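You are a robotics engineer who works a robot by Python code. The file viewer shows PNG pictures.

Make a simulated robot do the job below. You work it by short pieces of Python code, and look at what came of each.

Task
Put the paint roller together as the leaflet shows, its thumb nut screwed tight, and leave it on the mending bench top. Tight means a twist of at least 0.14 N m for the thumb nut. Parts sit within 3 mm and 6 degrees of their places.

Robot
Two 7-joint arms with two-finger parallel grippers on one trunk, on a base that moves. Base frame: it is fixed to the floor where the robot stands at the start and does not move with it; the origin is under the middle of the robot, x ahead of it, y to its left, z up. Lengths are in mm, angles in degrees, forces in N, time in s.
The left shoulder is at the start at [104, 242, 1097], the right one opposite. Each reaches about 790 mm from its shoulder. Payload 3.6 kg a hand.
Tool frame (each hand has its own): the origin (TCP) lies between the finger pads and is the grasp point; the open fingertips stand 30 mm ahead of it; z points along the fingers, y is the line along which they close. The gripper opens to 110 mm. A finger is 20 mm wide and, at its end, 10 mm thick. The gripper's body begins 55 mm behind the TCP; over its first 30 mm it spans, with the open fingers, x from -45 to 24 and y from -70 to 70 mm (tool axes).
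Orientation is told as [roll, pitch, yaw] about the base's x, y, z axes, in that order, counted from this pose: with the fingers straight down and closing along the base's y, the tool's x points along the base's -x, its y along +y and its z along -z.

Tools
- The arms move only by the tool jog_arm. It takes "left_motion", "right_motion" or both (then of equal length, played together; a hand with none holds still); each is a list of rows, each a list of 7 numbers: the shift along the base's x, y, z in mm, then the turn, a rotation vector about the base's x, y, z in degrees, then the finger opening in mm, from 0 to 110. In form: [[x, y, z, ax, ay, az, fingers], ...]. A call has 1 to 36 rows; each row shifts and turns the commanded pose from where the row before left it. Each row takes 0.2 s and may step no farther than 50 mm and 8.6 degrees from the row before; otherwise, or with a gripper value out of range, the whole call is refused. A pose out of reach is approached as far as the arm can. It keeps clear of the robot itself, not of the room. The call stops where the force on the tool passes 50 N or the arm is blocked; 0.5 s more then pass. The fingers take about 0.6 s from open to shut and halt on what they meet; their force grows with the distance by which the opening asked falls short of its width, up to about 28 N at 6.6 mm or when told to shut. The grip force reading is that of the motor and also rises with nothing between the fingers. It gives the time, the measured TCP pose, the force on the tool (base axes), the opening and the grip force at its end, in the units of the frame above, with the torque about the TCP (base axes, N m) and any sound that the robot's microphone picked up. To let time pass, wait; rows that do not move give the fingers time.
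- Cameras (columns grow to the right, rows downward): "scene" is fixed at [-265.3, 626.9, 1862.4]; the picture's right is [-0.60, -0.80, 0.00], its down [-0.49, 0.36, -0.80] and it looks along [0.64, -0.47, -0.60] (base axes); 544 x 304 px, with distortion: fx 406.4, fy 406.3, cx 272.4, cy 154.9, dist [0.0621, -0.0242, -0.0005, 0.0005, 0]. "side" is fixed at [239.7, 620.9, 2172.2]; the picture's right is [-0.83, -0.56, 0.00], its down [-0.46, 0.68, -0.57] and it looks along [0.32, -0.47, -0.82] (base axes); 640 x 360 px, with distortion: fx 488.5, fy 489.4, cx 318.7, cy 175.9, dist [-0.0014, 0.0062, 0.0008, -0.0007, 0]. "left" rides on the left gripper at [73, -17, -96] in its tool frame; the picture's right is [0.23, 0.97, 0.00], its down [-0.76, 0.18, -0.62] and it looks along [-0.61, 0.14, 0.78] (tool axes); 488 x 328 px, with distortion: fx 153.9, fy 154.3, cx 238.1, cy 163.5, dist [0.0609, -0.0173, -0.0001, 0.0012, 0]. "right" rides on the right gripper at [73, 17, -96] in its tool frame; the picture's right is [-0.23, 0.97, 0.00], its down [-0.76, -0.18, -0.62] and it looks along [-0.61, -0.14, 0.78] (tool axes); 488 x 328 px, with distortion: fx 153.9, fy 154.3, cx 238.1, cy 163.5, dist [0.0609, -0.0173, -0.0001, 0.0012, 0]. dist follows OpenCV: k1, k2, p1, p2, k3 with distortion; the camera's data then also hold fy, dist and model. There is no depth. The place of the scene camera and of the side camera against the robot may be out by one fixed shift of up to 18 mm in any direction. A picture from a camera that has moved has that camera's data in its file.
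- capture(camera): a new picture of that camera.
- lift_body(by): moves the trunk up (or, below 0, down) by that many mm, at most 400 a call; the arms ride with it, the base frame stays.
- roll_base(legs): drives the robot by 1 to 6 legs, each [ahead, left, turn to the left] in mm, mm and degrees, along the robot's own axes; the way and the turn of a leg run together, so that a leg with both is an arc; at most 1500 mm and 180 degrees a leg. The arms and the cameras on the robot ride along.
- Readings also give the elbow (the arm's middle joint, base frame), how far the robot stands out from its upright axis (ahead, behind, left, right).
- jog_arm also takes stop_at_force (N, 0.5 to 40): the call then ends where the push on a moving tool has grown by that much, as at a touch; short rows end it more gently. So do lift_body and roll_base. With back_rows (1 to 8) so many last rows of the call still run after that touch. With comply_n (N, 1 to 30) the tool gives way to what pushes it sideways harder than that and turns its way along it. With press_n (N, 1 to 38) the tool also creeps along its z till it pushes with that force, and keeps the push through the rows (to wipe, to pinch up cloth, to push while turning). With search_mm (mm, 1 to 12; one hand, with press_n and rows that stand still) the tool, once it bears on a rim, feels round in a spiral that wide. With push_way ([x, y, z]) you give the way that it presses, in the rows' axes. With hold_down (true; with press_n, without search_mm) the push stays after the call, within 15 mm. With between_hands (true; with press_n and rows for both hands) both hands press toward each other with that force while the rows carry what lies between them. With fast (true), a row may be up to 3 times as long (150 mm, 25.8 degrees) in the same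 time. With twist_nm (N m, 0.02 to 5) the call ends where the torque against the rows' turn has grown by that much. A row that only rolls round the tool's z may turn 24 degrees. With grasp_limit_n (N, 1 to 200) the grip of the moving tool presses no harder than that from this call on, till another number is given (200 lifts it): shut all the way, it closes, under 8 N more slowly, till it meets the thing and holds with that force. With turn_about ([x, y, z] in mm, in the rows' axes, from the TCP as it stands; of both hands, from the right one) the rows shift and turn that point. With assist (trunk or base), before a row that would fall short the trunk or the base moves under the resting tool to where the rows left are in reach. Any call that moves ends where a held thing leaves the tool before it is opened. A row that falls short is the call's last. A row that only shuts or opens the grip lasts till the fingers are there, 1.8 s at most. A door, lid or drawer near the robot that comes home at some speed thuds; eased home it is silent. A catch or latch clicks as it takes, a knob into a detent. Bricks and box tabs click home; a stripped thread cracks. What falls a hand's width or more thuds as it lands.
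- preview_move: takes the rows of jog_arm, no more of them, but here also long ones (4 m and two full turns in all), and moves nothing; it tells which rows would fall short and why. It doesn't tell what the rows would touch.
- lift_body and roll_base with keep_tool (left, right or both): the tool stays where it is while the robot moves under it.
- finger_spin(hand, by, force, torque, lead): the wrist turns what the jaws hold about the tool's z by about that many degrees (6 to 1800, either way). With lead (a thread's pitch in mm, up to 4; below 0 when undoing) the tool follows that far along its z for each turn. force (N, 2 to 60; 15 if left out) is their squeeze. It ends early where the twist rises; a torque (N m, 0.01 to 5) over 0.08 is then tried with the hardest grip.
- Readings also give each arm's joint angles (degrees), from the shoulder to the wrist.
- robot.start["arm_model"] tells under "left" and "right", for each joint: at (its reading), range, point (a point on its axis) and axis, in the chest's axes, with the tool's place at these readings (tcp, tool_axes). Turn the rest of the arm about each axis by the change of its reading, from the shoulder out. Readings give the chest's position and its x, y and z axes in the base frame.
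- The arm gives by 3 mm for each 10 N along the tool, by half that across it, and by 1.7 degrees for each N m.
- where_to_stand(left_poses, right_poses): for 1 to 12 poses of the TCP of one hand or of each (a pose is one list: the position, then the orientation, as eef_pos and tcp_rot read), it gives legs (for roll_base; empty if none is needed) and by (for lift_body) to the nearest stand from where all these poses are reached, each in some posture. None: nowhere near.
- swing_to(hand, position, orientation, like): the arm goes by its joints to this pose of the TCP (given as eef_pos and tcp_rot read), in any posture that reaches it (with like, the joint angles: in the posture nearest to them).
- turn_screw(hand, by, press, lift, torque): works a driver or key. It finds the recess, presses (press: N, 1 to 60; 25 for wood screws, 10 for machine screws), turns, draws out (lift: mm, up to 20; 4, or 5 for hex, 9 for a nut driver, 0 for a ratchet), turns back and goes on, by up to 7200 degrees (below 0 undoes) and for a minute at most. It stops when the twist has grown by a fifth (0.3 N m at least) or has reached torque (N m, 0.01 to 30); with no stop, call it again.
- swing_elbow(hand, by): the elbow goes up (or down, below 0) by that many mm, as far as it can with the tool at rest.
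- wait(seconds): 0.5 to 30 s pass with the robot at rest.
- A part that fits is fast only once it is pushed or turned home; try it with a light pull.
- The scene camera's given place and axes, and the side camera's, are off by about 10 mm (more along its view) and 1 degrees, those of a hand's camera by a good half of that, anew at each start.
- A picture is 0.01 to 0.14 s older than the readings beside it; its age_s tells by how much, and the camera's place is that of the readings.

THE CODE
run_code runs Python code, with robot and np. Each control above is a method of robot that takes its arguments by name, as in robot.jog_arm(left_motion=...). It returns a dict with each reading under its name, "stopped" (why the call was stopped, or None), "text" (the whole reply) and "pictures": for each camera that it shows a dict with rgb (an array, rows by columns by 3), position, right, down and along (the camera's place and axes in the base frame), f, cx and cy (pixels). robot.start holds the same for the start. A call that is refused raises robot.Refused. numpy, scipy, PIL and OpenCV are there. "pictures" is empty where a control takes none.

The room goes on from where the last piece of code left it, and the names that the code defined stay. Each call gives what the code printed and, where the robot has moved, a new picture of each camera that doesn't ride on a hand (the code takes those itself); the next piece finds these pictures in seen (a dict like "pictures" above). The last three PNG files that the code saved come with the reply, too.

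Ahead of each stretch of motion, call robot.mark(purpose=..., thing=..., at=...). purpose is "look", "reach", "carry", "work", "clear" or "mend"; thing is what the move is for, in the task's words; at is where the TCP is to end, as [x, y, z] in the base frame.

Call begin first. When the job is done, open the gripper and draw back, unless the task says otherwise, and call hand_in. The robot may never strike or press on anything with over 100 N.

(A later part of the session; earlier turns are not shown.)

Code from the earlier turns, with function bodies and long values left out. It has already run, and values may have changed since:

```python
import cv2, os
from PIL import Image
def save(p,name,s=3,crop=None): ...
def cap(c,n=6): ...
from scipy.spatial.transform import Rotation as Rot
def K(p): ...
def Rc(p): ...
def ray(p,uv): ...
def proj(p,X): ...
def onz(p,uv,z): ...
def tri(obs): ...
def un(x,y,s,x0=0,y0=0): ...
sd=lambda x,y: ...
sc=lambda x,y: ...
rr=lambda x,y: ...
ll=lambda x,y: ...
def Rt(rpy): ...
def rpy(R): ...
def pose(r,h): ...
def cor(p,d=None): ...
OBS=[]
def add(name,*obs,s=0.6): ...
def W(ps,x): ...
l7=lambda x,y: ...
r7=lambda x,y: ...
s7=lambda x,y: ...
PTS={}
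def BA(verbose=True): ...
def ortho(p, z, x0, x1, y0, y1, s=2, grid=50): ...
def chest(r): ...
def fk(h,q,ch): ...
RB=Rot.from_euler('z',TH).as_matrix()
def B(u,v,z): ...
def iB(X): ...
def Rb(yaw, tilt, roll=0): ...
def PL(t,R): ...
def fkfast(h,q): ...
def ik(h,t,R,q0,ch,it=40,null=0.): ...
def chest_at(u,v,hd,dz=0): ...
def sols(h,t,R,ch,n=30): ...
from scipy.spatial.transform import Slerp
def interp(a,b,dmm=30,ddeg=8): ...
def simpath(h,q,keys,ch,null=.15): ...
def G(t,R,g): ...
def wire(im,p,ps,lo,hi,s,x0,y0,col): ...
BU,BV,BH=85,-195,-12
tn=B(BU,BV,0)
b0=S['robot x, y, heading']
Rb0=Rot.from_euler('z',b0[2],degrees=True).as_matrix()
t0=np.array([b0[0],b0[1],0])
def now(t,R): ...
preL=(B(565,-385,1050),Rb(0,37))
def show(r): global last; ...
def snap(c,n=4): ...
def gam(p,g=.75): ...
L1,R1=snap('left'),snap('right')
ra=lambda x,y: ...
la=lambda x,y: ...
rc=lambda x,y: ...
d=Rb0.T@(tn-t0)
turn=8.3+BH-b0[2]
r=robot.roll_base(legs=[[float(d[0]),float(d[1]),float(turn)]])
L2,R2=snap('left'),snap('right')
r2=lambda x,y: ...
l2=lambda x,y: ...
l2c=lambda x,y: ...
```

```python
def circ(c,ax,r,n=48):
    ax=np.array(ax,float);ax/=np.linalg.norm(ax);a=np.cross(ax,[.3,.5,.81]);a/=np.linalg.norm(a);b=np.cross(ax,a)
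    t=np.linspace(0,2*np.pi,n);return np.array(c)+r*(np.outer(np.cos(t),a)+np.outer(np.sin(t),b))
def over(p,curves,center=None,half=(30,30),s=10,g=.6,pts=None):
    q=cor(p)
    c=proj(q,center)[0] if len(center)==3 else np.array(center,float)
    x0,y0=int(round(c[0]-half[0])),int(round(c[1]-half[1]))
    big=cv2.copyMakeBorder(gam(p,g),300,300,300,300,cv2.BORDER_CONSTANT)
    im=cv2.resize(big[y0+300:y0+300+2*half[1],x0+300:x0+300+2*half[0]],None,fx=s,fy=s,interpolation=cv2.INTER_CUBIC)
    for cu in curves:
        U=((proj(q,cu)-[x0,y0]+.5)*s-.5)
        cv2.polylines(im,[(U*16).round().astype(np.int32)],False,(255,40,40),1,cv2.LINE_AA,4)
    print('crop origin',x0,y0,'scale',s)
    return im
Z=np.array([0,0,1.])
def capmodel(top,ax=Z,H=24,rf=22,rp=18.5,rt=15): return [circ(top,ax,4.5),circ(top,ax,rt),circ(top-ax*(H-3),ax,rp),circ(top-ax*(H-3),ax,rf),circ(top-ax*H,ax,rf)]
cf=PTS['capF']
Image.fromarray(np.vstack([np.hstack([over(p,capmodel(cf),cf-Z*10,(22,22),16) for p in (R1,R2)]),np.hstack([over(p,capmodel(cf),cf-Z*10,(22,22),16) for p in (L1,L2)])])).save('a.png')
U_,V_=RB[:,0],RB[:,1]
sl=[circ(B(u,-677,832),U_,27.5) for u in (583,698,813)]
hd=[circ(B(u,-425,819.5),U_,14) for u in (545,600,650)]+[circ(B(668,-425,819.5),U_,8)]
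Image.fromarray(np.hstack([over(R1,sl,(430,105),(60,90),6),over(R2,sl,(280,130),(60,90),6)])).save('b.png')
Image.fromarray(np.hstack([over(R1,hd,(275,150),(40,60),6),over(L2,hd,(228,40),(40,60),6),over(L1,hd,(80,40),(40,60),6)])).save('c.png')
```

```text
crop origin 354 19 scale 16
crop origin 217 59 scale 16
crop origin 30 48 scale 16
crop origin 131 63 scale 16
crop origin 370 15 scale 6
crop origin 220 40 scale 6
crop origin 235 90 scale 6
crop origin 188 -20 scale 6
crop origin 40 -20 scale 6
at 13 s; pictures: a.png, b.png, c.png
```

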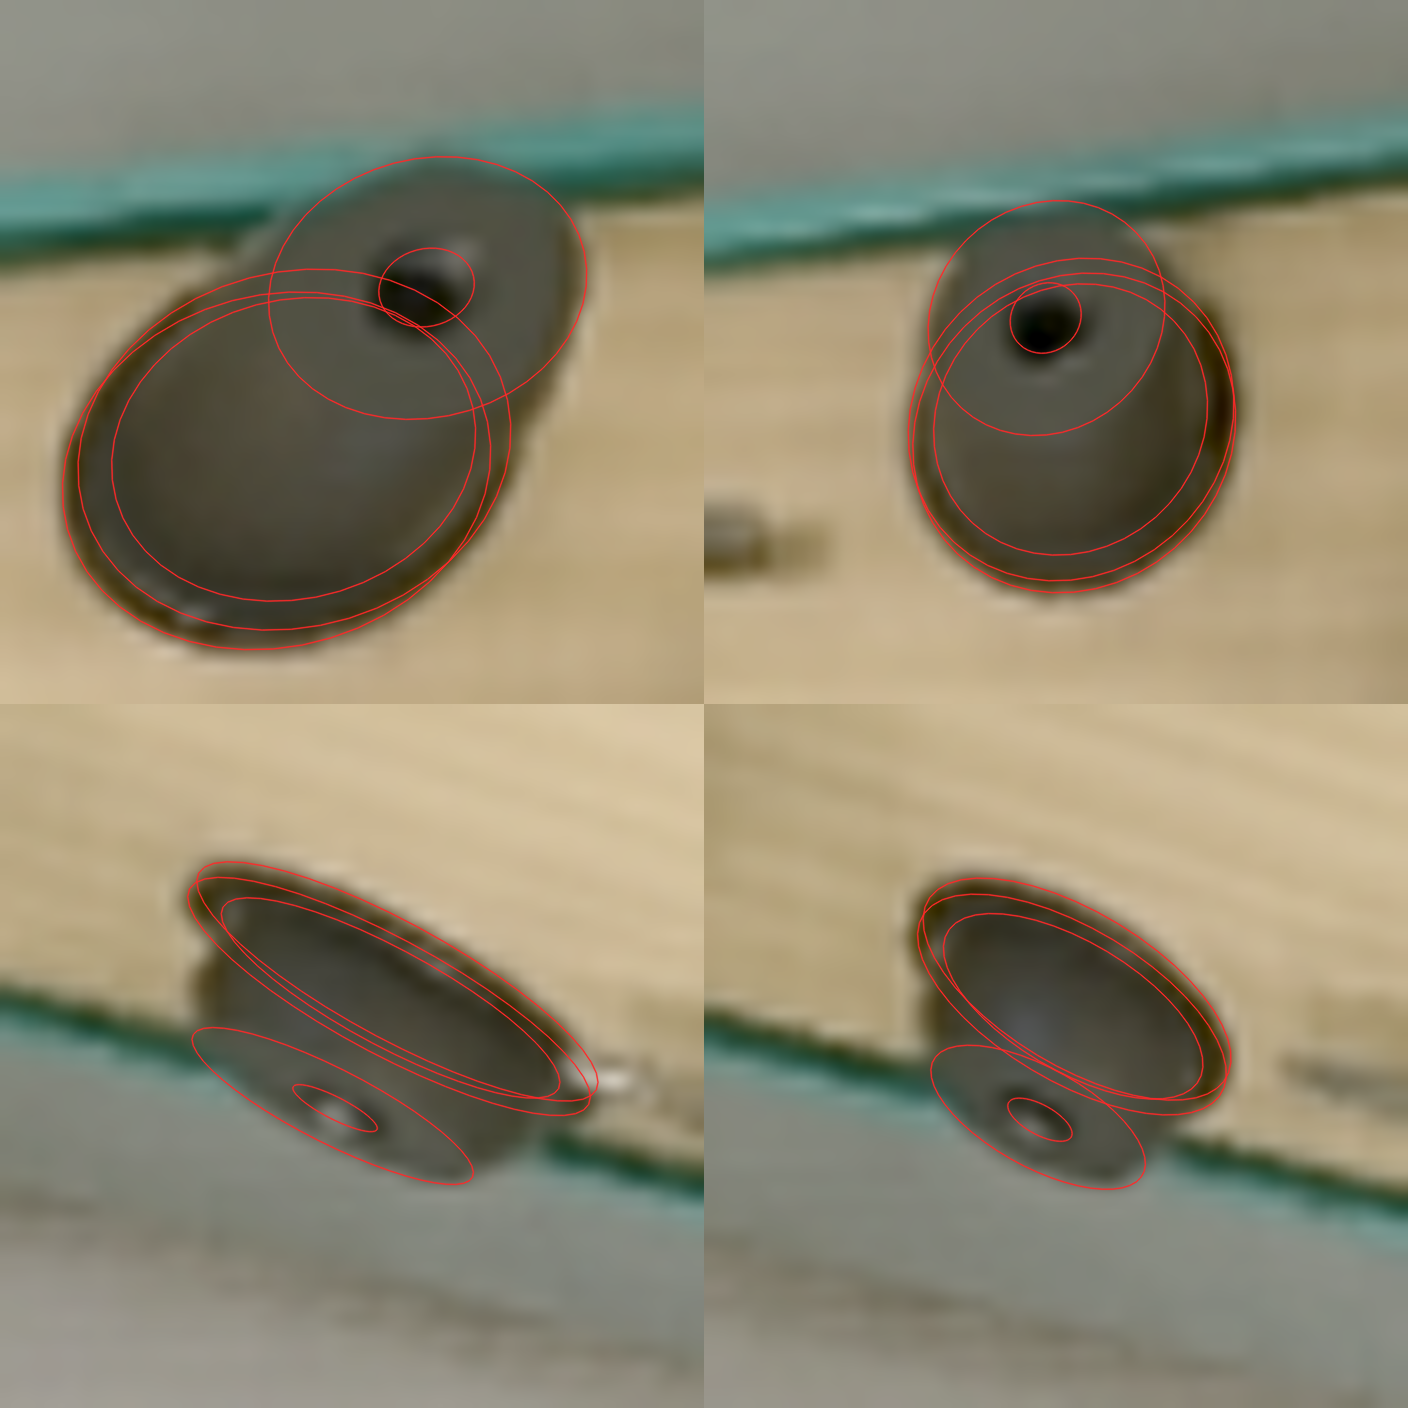

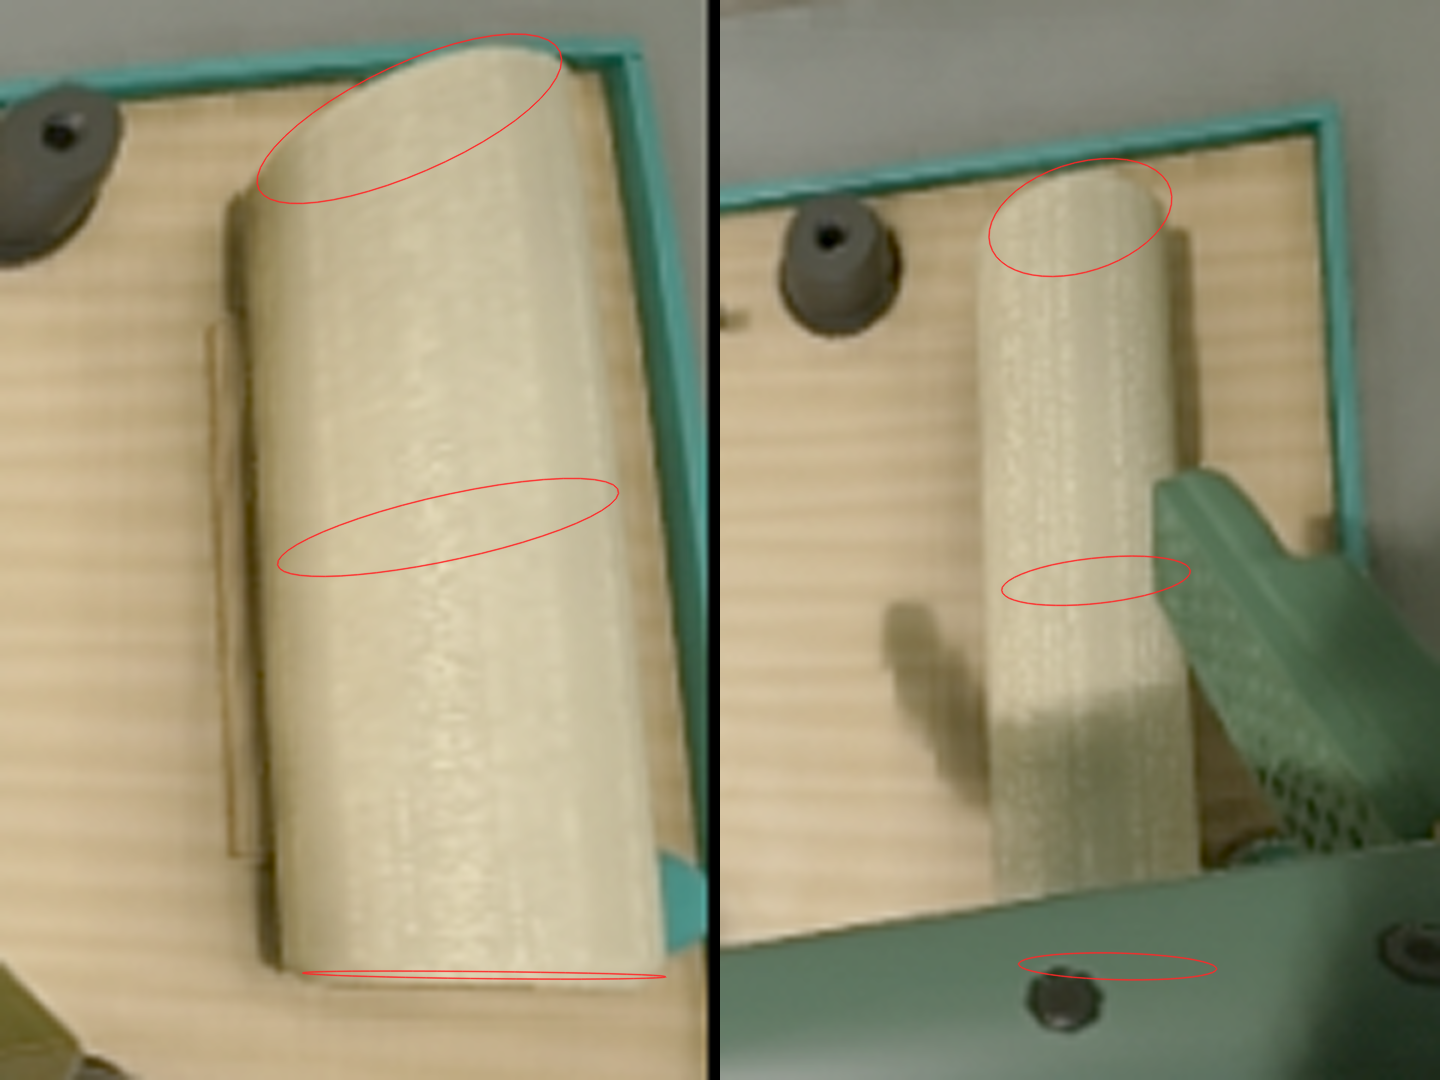

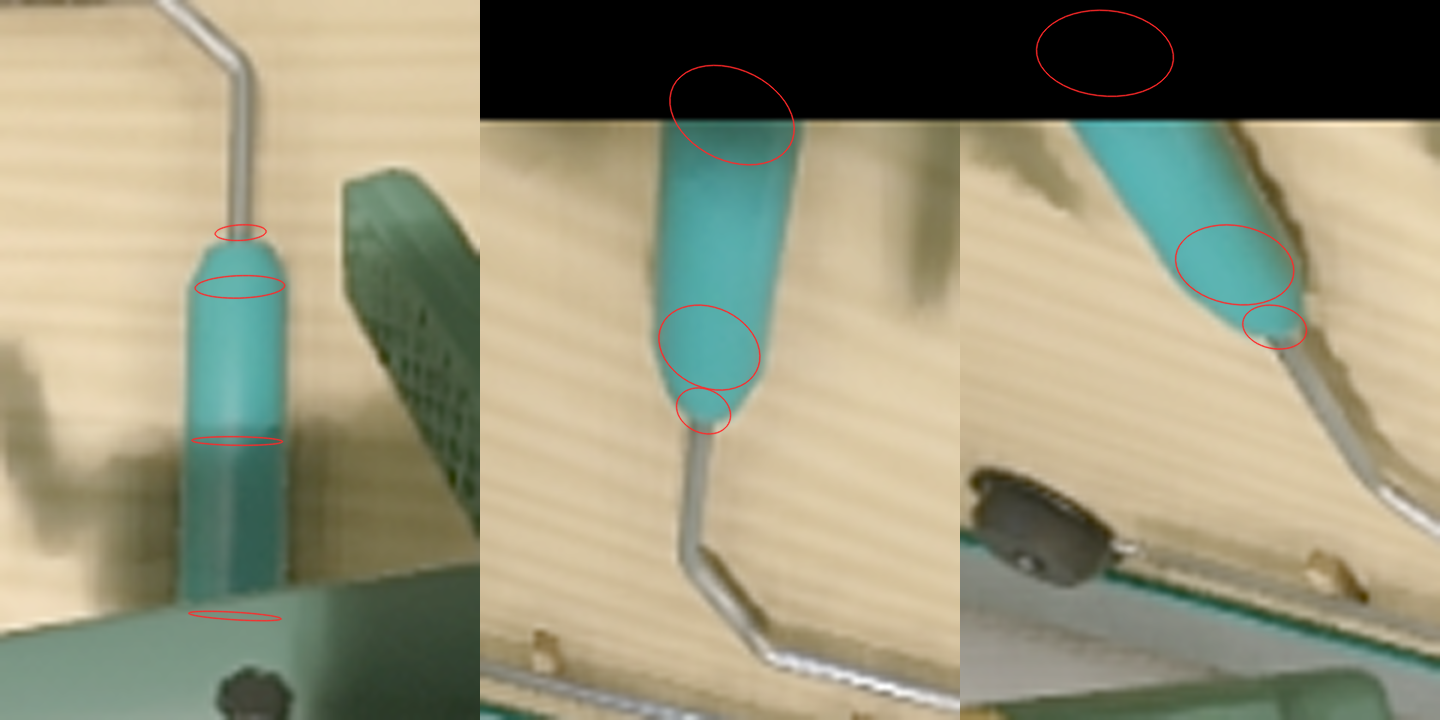

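```python
from scipy.interpolate import PchipInterpolator
from scipy.spatial.transform import RotationSpline
GAP={'left':110.,'right':110.}
def path(start,keys,n=None,vmm=38,vdeg=7.5,ease=True):
    ps=[start]+[(np.array(k[0],float),k[1]) for k in keys]
    cost=[max(np.linalg.norm(b[0]-a[0])/vmm,np.degrees(Rot.from_matrix(b[1]@a[1].T).magnitude())/vdeg,1e-3) for a,b in zip(ps,ps[1:])]
    s=np.r_[0,np.cumsum(cost)]
    fp=PchipInterpolator(s,np.array([p[0] for p in ps]));fr=Slerp(s,Rot.from_matrix([p[1] for p in ps]))
    m=n or int(np.ceil(s[-1]+(1.5 if ease else 0)))
    while True:
        w=np.ones(m)
        if ease and m>=3: w[0]=.55;w[-1]=.4
        if ease and m>=6: w[-2]=.75
        ss=np.clip(np.cumsum(w)/w.sum()*s[-1],0,s[-1])
        out=[(fp(x),fr([x]).as_matrix()[0]) for x in ss]
        al=[start]+out
        ok=all(np.linalg.norm(b[0]-a[0])<49 and np.degrees(Rot.from_matrix(b[1]@a[1].T).magnitude())<8.5 for a,b in zip(al,al[1:]))
        if ok or n: return out
        m+=1
def rows(start,ps,g0,g1=None,gspan=(0,.7)):
    g1=g0 if g1 is None else g1;out=[];a=start;n=len(ps)
    for i,b in enumerate(ps):
        f=np.clip(((i+1)/n-gspan[0])/(gspan[1]-gspan[0]),0,1)
        out.append([float(x) for x in np.r_[b[0]-a[0],np.degrees(Rot.from_matrix(b[1]@a[1].T).as_rotvec()),g0+(g1-g0)*f]]);a=b
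    return out
def cur(h): return pose(last,h)
def move(L=None,R=None,gl=None,gr=None,n=None,vmm=38,vdeg=7.5,gspan=(0,.7),dry=False,**kw):
    ks={h:k for h,k in (('left',L),('right',R)) if k is not None}
    m=n or max(len(path(cur(h),k,None,vmm,vdeg)) for h,k in ks.items())
    args={};PS={}
    for h,k in ks.items():
        g=gl if h=='left' else gr
        PS[h]=path(cur(h),k,m,vmm,vdeg)
        args[h+'_motion']=rows(cur(h),PS[h],GAP[h],g,gspan)
    if dry:
        print(m,'rows;',robot.preview_move(**args)['text'])
        return PS
    r=robot.jog_arm(**args,**kw)
    for h in ks: GAP[h]=args[h+'_motion'][-1][6]
    show(r)
    for h,k in ks.items():
        c=cur(h);print('  miss',h,RB.T@(c[0]-k[-1][0]),'deg %.1f'%np.degrees(Rot.from_matrix(c[1]@k[-1][1].T).magnitude()))
    return r
def mark(purpose,thing,at): robot.mark(purpose=purpose,thing=thing,at=[float(x) for x in at])
RL=Rb(0,37);gL=B(622,-424.5,837)
keys=[(B(598,-418,940),RL),(B(612,-424.5,880),RL)]
move(L=keys,gl=58,dry=True)
mark('reach','paint roller frame',gL)
move(L=keys,gl=58)
L3=snap('left');save(gam(L3),'a.png',3)
```

```text
7 rows; every row is in reach
t 15.4 stopped: None
  left uvz [ 612.3 -424.1  878.4] rot [0.0, -37.1, 8.5] F [-0.1, 0.5, -0.3] T [0.01, 0.0, -0.01] gap 58.1 0.1 
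     q [113.3, -15.7, -114.1, 73.1, -137.1, 89.9, -98.7] elb [ 490. -151. 1132.]
  right uvz [ 635.1 -614.8 1000. ] rot [-0.2, 45.2, -163.8] F [-0.4, 1.1, -0.5] T [0.02, 0.01, 0.0] gap 110.1 0.0 
     q [96.2, 62.5, -73.2, 105.2, -128.0, 69.3, 6.8] elb [ 241. -751. 1081.]
  * left joints allow a turn about the tool's z of [80.0, -280.0]
  miss left [ 0.3  0.4 -1.6] deg 0.2
at 15 s; pictures: scene, side, a.png
```

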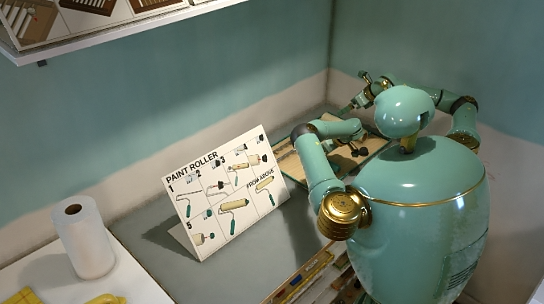

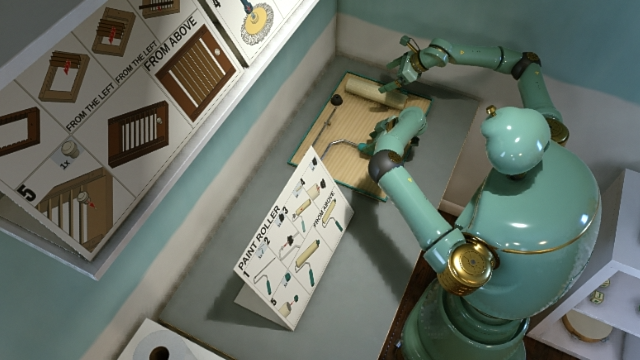

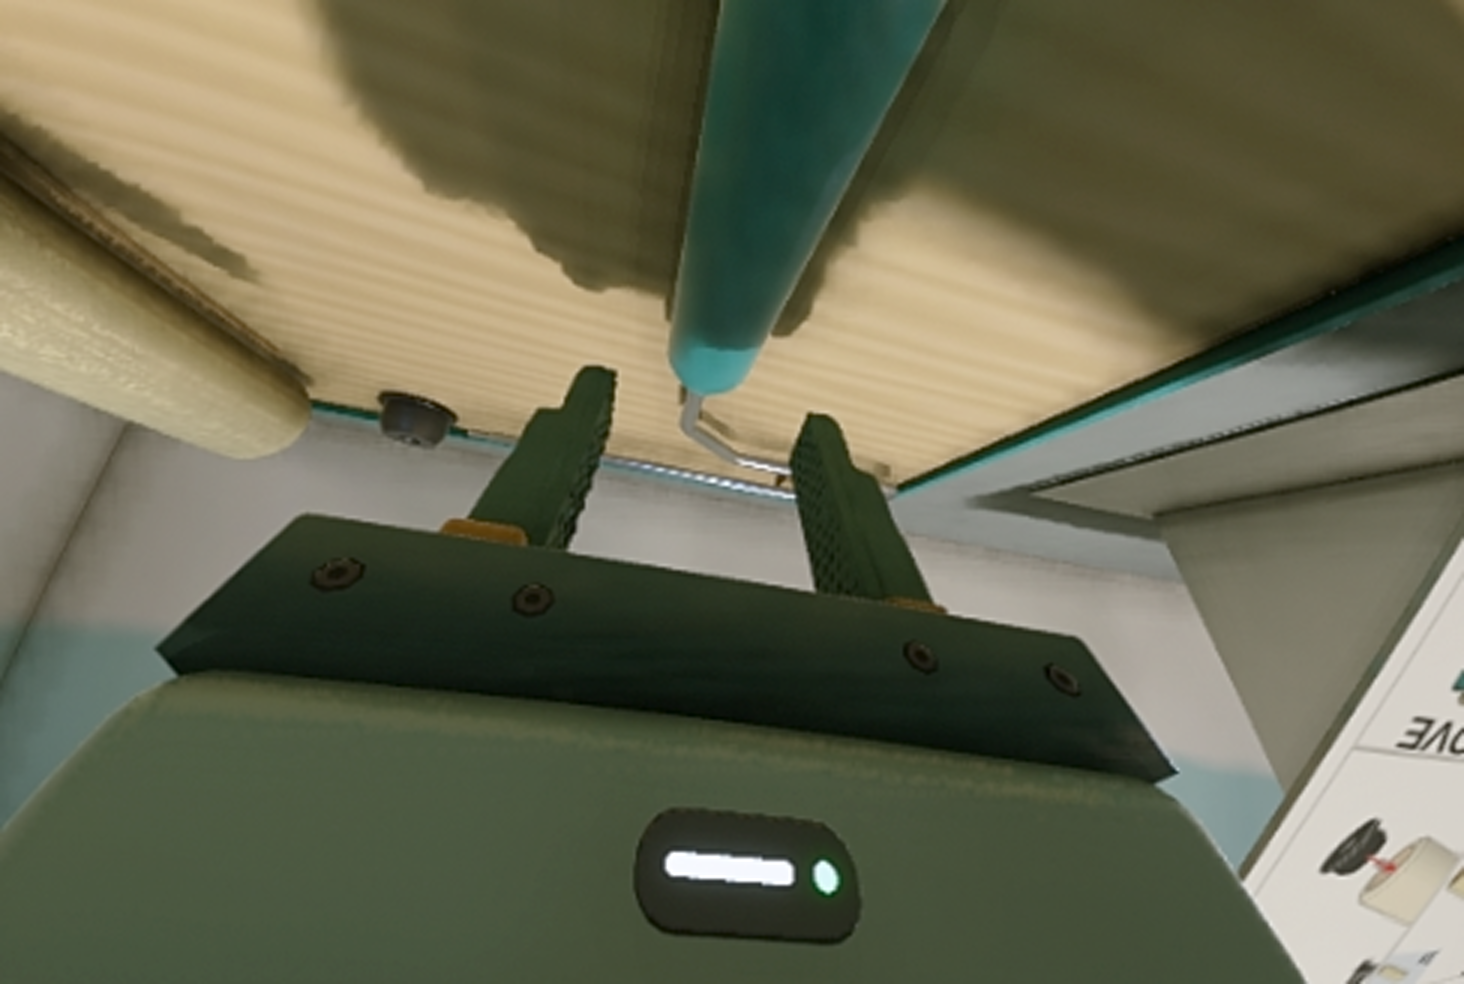

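```python
hd=[circ(B(u,-424.5,819.5),U_,15.7) for u in (545,570,600,650)]+[np.array([PTS[n] for n in ('bend1','bend2','cornerB','cornerA','tip')])]+capmodel(PTS['capF'])
Image.fromarray(over(L3,hd,(230,90),(115,90),7)).save('a.png')
```

```text
crop origin 115 0 scale 7
at 15 s; pictures: a.png
```

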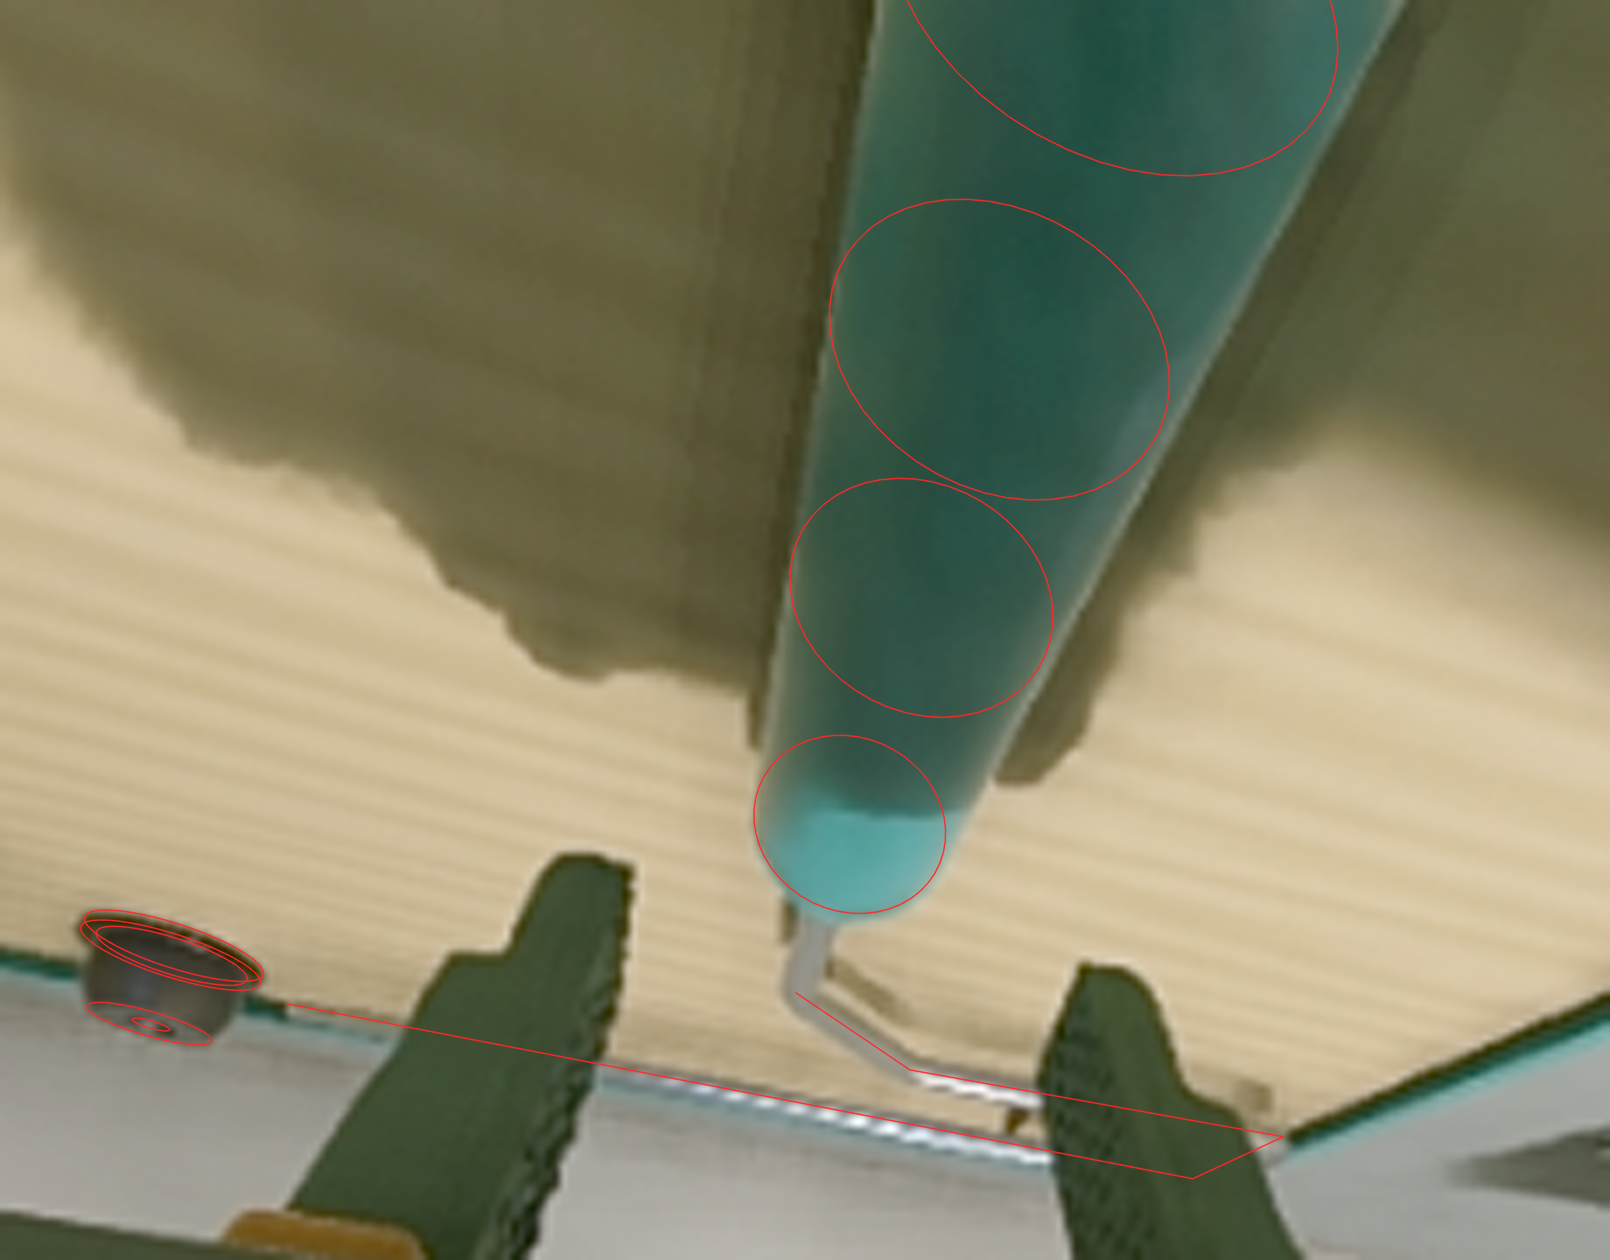

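```python
gL=B(622,-423.5,837.3)
mark('reach','paint roller frame',gL)
move(L=[(gL,RL)],gl=48,n=4)
def grip(h,g,**kw):
    r=robot.jog_arm(**{h+'_motion':[[0,0,0,0,0,0,g]]},**kw);GAP[h]=g;show(r);return r
if last['stopped'] is None and abs(last['left_contact_force'][2])<6:
    grip('left',0)
L4=snap('left');save(gam(L4),'a.png',3)
```

```text
t 17.0 stopped: None
  left uvz [ 621. -423.  838.] rot [0.0, -37.1, 8.0] F [0.3, 0.2, 0.2] T [0.02, -0.03, -0.03] gap 47.9 0.1 
     q [108.1, -16.6, -117.1, 69.1, -139.0, 85.9, -97.4] elb [ 494. -156. 1105.]
  right uvz [ 635.1 -614.8 1000. ] rot [-0.2, 45.2, -163.8] F [1.4, -0.3, -1.0] T [-0.02, -0.02, 0.0] gap 110.1 0.1 
     q [96.2, 62.5, -73.2, 105.2, -128.0, 69.3, 6.8] elb [ 241. -751. 1081.]
  * left joints allow a turn about the tool's z of [80.0, -280.0]
  miss left [-1.   0.5  0.7] deg 0.3
t 18.1 stopped: None
  left uvz [ 620.7 -423.1  838.5] rot [0.1, -37.1, 8.0] F [-0.8, 0.5, 0.1] T [-0.02, 0.15, -0.1] gap 31.7 28.0 
     q [108.2, -16.6, -117.0, 69.1, -138.9, 86.0, -97.5] elb [ 494. -156. 1105.]
  right uvz [ 635.2 -614.8  999.9] rot [-0.2, 45.2, -163.8] F [-0.7, -0.3, 0.8] T [0.02, 0.01, 0.01] gap 110.1 0.1 
     q [96.2, 62.5, -73.2, 105.3, -128.0, 69.3, 6.8] elb [ 241. -751. 1081.]
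  * left joints allow a turn about the tool's z of [80.0, -280.0]
at 18 s; pictures: scene, side, a.png
```

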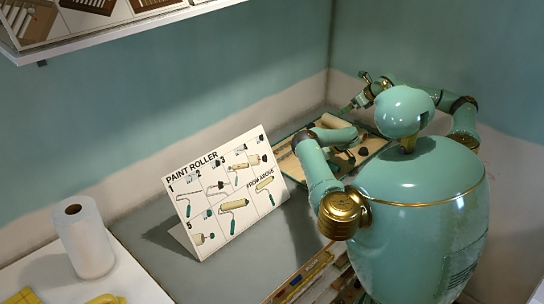

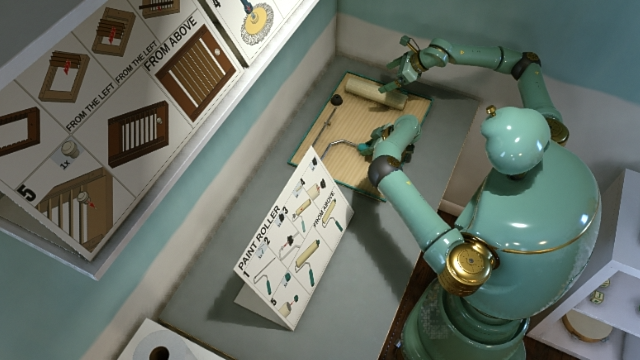

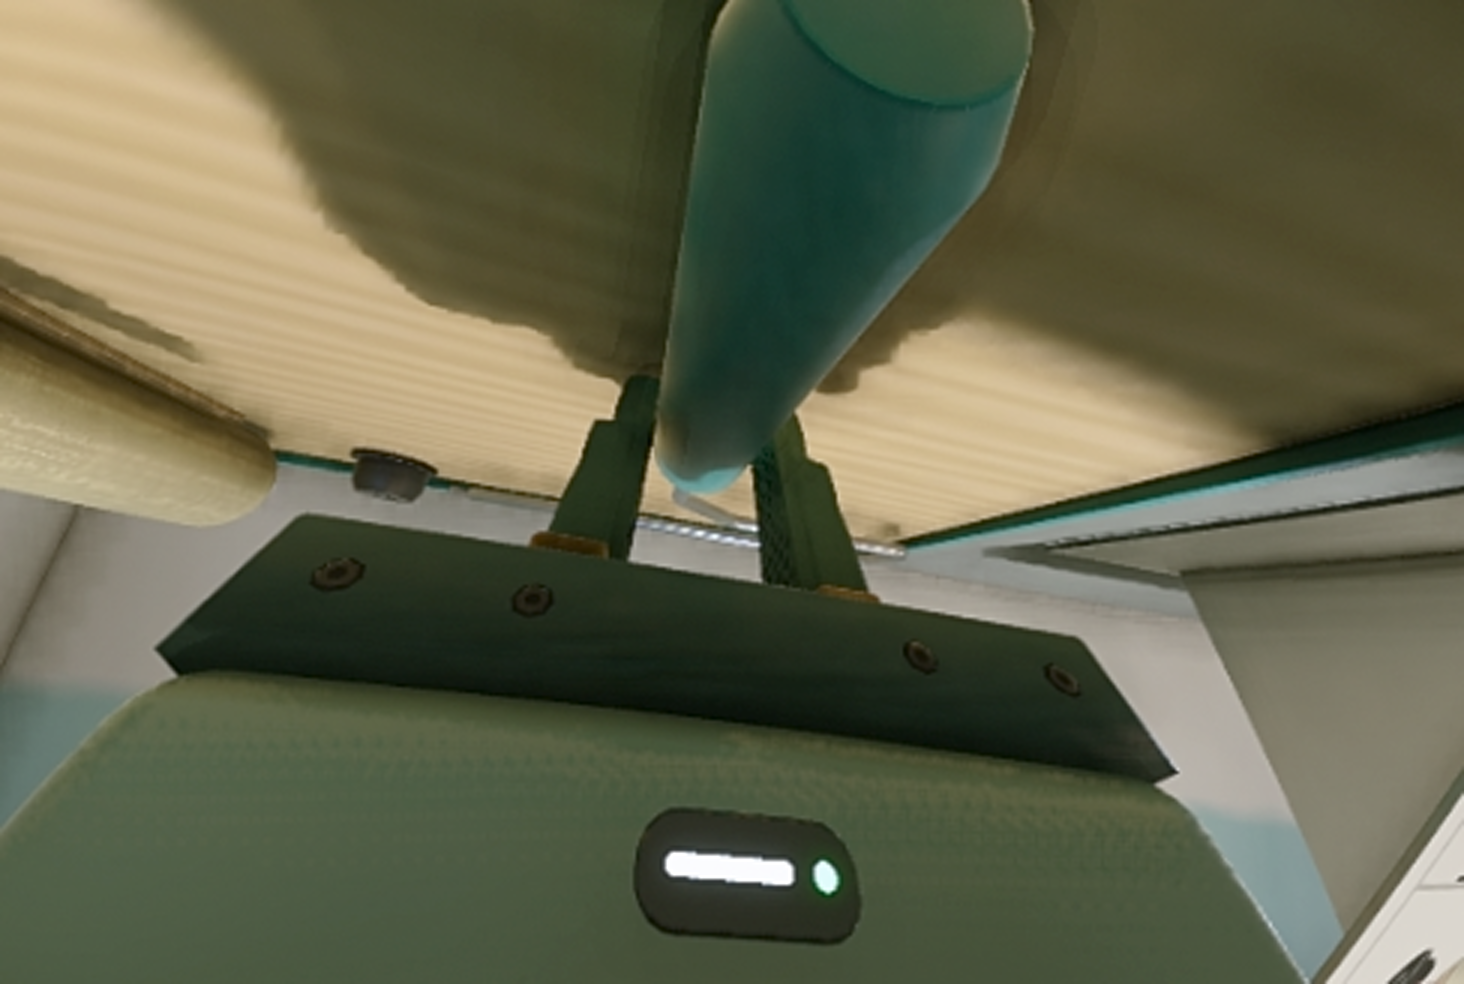

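```python
tL,RLg=cur('left')
FW={'A':B(806.7,-285,820.5),'tip':B(806.7,-559,820.5),'collar':B(806.7,-305,820.5),'Bc':B(757,-284.5,820.5),'b2':B(755,-390.5,820.5),'b1':B(723,-424,820.5),'hend':B(533,-423.5,820.5)}
FT={k:RLg.T@(v-tL) for k,v in FW.items()}
def fr(ps=None):
    ps=ps or cur('left');return {k:W(ps,v) for k,v in FT.items()}
def frcurve(ps=None):
    f=fr(ps);return np.array([f[k] for k in('hend','b1','b2','Bc','A','tip')])
def Rfr(roll,yaw): return RB@Rot.from_euler('z',yaw,degrees=True).as_matrix()@Rot.from_euler('x',-roll,degrees=True).as_matrix()@RB.T@RLg
uF,vF=630,-430
def Lat(Apos,roll,yaw): R=Rfr(roll,yaw);return (Apos-R@FT['A'],R)
stand=Lat(B(uF,vF,812),90,-45);print(iB(stand[0]))
mark('carry','paint roller frame',stand[0])
move(L=[(tL+B(-5,5,45),Rfr(8,0))],n=4)
L5=snap('left');R3=snap('right')
Image.fromarray(over(L5,[frcurve()],(230,130),(115,70),7)).save('a.png')
Image.fromarray(over(R3,[frcurve()],(160,130),(100,70),7)).save('b.png')
```

```text
[ 511.2 -285.8  950.1]
t 19.3 stopped: None
  left uvz [ 615.5 -420.3  885. ] rot [-10.0, -36.7, 13.9] F [-0.1, 1.3, -3.0] T [-0.03, 0.06, -0.01] gap 31.7 28.2 
     q [113.3, -9.8, -112.1, 80.5, -140.6, 84.6, -90.2] elb [ 508. -124. 1133.]
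  right uvz [ 635.3 -614.9  999.8] rot [-0.2, 45.2, -163.8] F [0.1, 0.0, 0.5] T [-0.01, 0.01, -0.02] gap 110.1 0.0 
     q [96.2, 62.5, -73.2, 105.2, -128.0, 69.3, 6.8] elb [ 241. -751. 1081.]
  * left joints allow a turn about the tool's z of [100.0, -280.0]
  miss left [-0.3 -2.2  1.5] deg 0.2
crop origin 115 60 scale 7
crop origin 60 60 scale 7
at 19 s; pictures: scene, side, a.png, b.png
```

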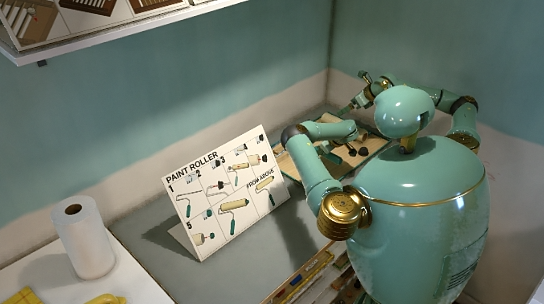

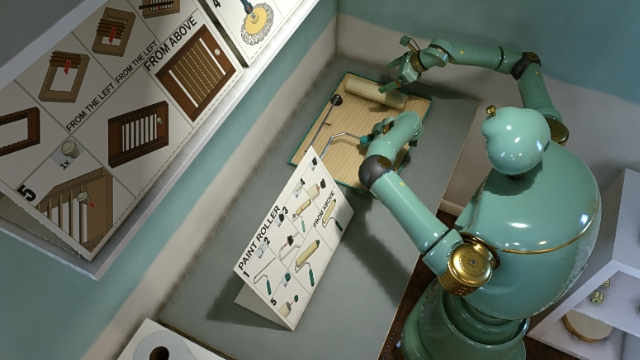

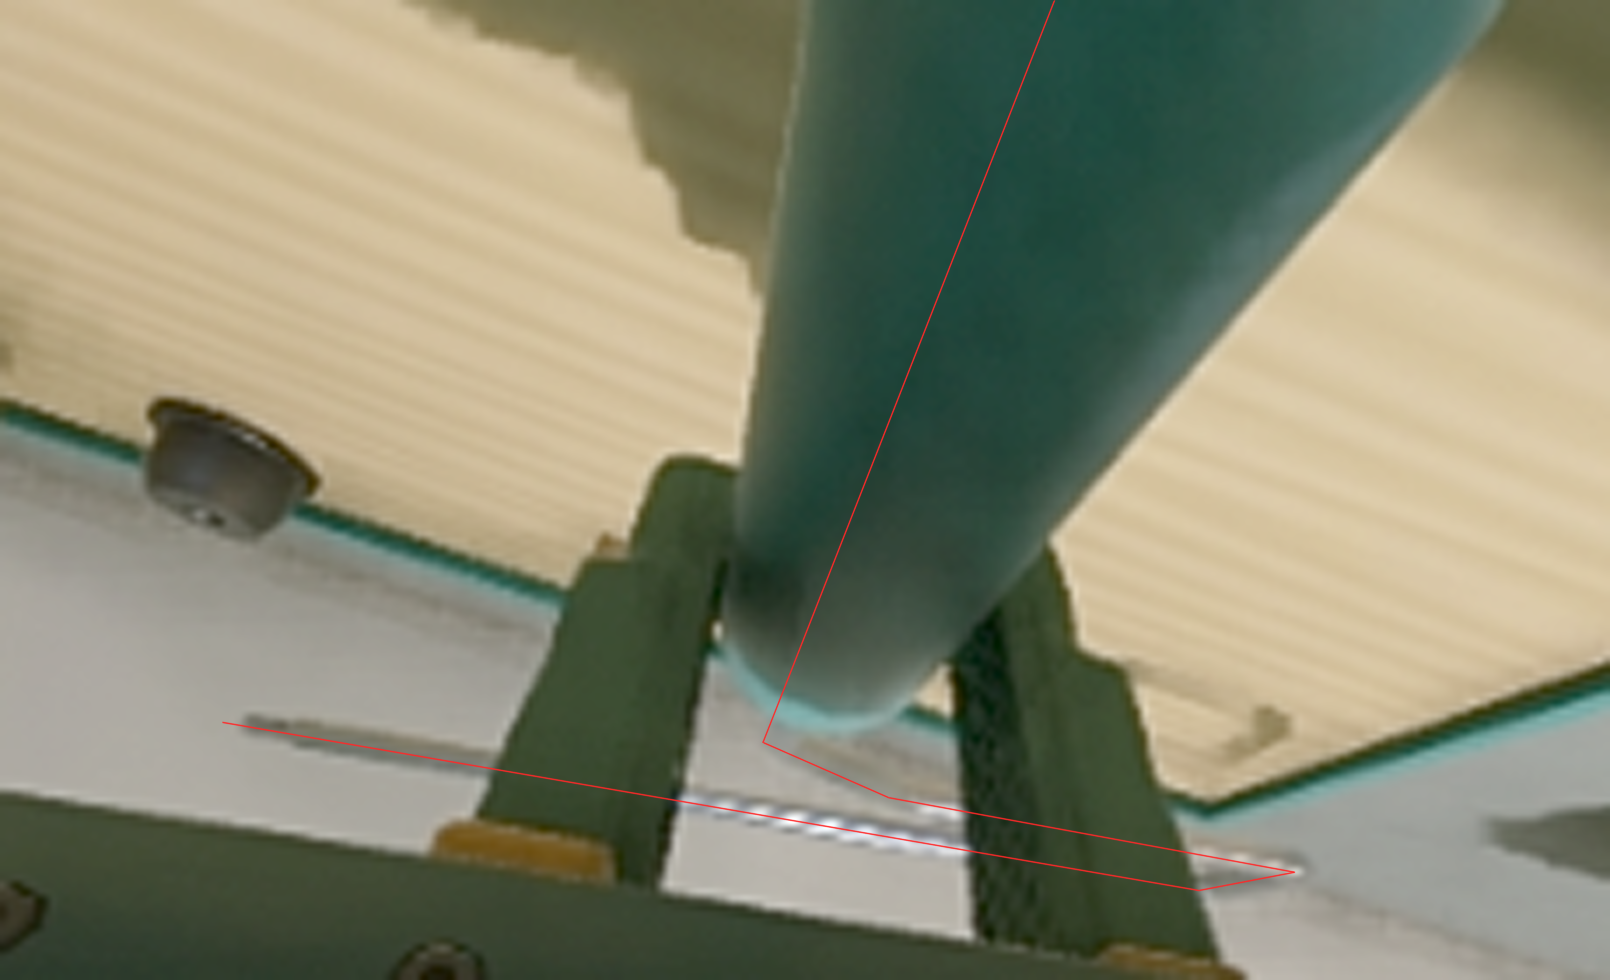

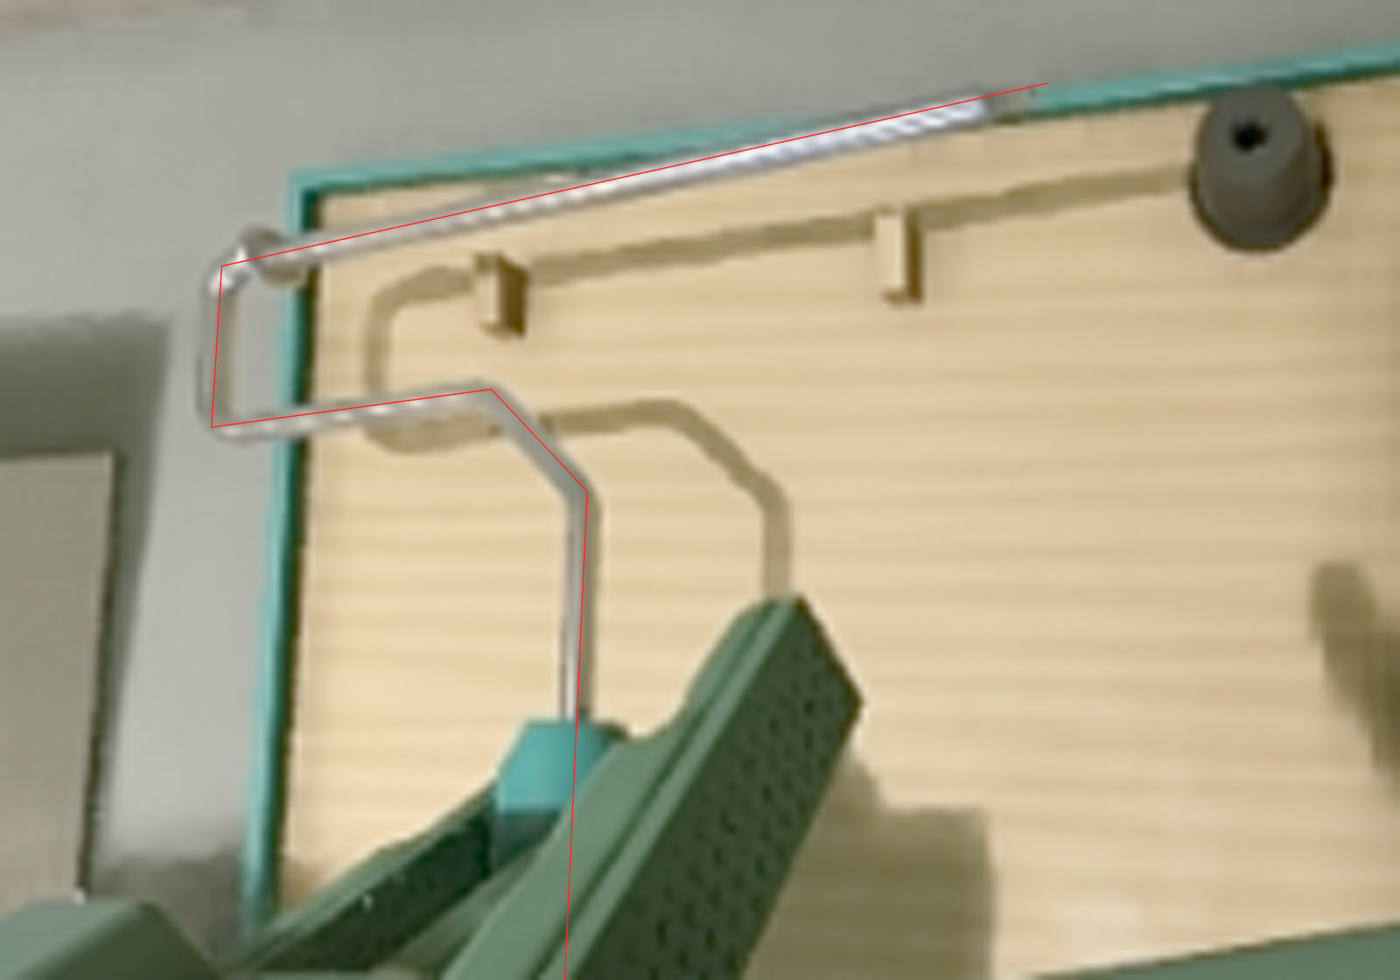

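```python
def handpts(ps,gap):
    o=[]
    for y in (-1,1):
        for z in (30,0,-30,-55):
            for x in(-10,10): o.append((x,y*(gap/2+(10 if z>10 else 20)),z))
        for x in(-24,24):
            for z in(-55,-105): o.append((x,y*53,z))
    o+=[(73,0,-96),(100,0,-105),(85,20,-85),(85,-20,-85),(-45,0,-70),(-45,0,-110)]
    return np.array([W(ps,c) for c in o])
def dense(c,st=8): return np.vstack([np.linspace(a,b,int(np.linalg.norm(b-a)/st)+2) for a,b in zip(c,c[1:])])
keys=[Lat(B(745,-335,848),45,-12),Lat(B(uF,vF,820),90,-45)]
PS=move(L=keys,dry=True)
hp=handpts(cur('right'),110);q=np.array(last['left_joint angles'])
for ps in PS['left']:
    c=dense(frcurve(ps));q,e,pts=ik('left',*ps,q,chest(last))
    print(iB(ps[0]).round(0),'lowest %.0f'%c[:,2].min(),'to right hand %.0f'%np.linalg.norm(c[:,None]-hp[None],axis=2).min(),q.round(0),iB(pts[3]).round(0),iB(pts[5]).round(0))
```

```text
15 rows; left hand would fall short: row 7, 8 (row 7: joint 5 at its end (1 is at the shoulder); short by 7.0 mm and 4.0 degrees; another posture of the arm reaches the last pose; with assist the robot looks for a place from which the rows are in reach)
[ 607. -417.  895.] lowest 848 to right hand 158 [ 114.   -7. -110.   85. -142.   83.  -87.] [ 514. -111. 1139.] [ 494. -384. 1044.]
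[ 592. -411.  914.] lowest 851 to right hand 126 [ 115.   -2. -108.   94. -146.   81.  -81.] [ 523.  -84. 1146.] [ 482. -357. 1059.]
[ 578. -404.  931.] lowest 853 to right hand 99 [ 115.    4. -105.  102. -149.   79.  -75.] [ 531.  -57. 1147.] [ 472. -330. 1070.]
[ 565. -396.  945.] lowest 854 to right hand 80 [ 114.    8. -103.  109. -154.   76.  -70.] [ 537.  -31. 1143.] [ 464. -303. 1076.]
[ 555. -388.  954.] lowest 853 to right hand 74 [ 112.   13. -101.  115. -159.   73.  -66.] [ 541.   -5. 1132.] [ 459. -277. 1075.]
[ 546. -380.  958.] lowest 848 to right hand 76 [ 120.   15. -110.  120. -163.   61.  -47.] [ 535.    6. 1169.] [ 456. -253. 1067.]
[ 539. -372.  958.] lowest 837 to right hand 73 [ 107.   23. -100.  122. -163.   59.  -58.] [ 542.   45. 1109.] [ 466. -230. 1063.]
[ 532. -362.  958.] lowest 827 to right hand 70 [  91.   28.  -87.  125. -164.   59.  -70.] [ 531.   76. 1034.] [ 470. -207. 1049.]
[ 526. -351.  958.] lowest 819 to right hand 70 [  87.   33.  -85.  126. -160.   49.  -70.] [ 522.  100. 1019.] [ 479. -185. 1037.]
[ 521. -340.  958.] lowest 814 to right hand 73 [  84.   37.  -84.  127. -154.   37.  -70.] [ 511.  123. 1009.] [ 488. -165. 1024.]
[ 517. -328.  958.] lowest 811 to right hand 79 [  83.   41.  -85.  126. -146.   25.  -72.] [ 502.  143. 1006.] [ 499. -146. 1010.]
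[ 514. -315.  958.] lowest 811 to right hand 88 [  85.   44.  -90.  125. -135.   10.  -73.] [ 497.  160. 1017.] [ 510. -129.  994.]
[ 512. -302.  958.] lowest 814 to right hand 98 [  93.   46. -102.  123. -125.   -8.  -71.] [ 500.  167. 1046.] [ 523. -113.  978.]
[ 511. -291.  958.] lowest 817 to right hand 106 [  98.   46. -110.  120. -124.  -20.  -64.] [ 502.  168. 1063.] [ 532. -103.  965.]
[ 511. -286.  958.] lowest 819 to right hand 110 [  99.   46. -112.  119. -125.  -26.  -60.] [ 502.  168. 1066.] [537. -98. 958.]
at 19 s; pictures: scene, side
```

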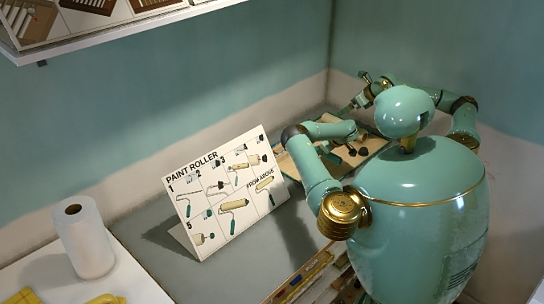

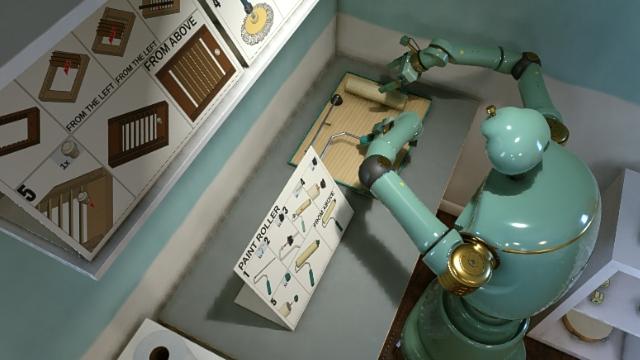

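```python
for yw,Ap in [(-22,(720,-370,860)),(-30,(700,-400,860)),(-38,(680,-420,860))]:
    keys=[Lat(B(*Ap),45,yw),Lat(B(uF,vF,824),90,-45)]
    PS=move(L=keys,dry=True)
    q=np.array(last['left_joint angles']);lo=[];cl=[];j=[]
    for ps in PS['left']:
        c=dense(frcurve(ps));q,e,pts=ik('left',*ps,q,chest(last));lo.append(c[:,2].min());cl.append(np.linalg.norm(c[:,None]-hp[None],axis=2).min());j.append(q)
    print(yw,min(lo),min(cl),np.array(j).min(0),q)
```

```text
14 rows; every row is in reach
-22 822.2402775281661 33.98087491787855 [  91.2   -6.9 -110.2   86.3 -158.4  -24.   -87.1] [  97.2   46.9 -108.9  119.5 -130.   -24.   -55.9]
15 rows; every row is in reach
-30 823.4182064338299 4.649103380799131 [  91.9   -7.1 -114.8   86.2 -153.1  -27.4  -87.7] [ 102.    45.5 -114.8  119.5 -120.8  -27.4  -61.9]
15 rows; every row is in reach
-38 823.5 3.230662661277881 [  92.2   -7.1 -120.8   86.5 -148.1  -31.4  -87.9] [ 106.9   43.7 -120.8  119.5 -112.7  -31.4  -66.3]
at 19 s; pictures: scene, side
```

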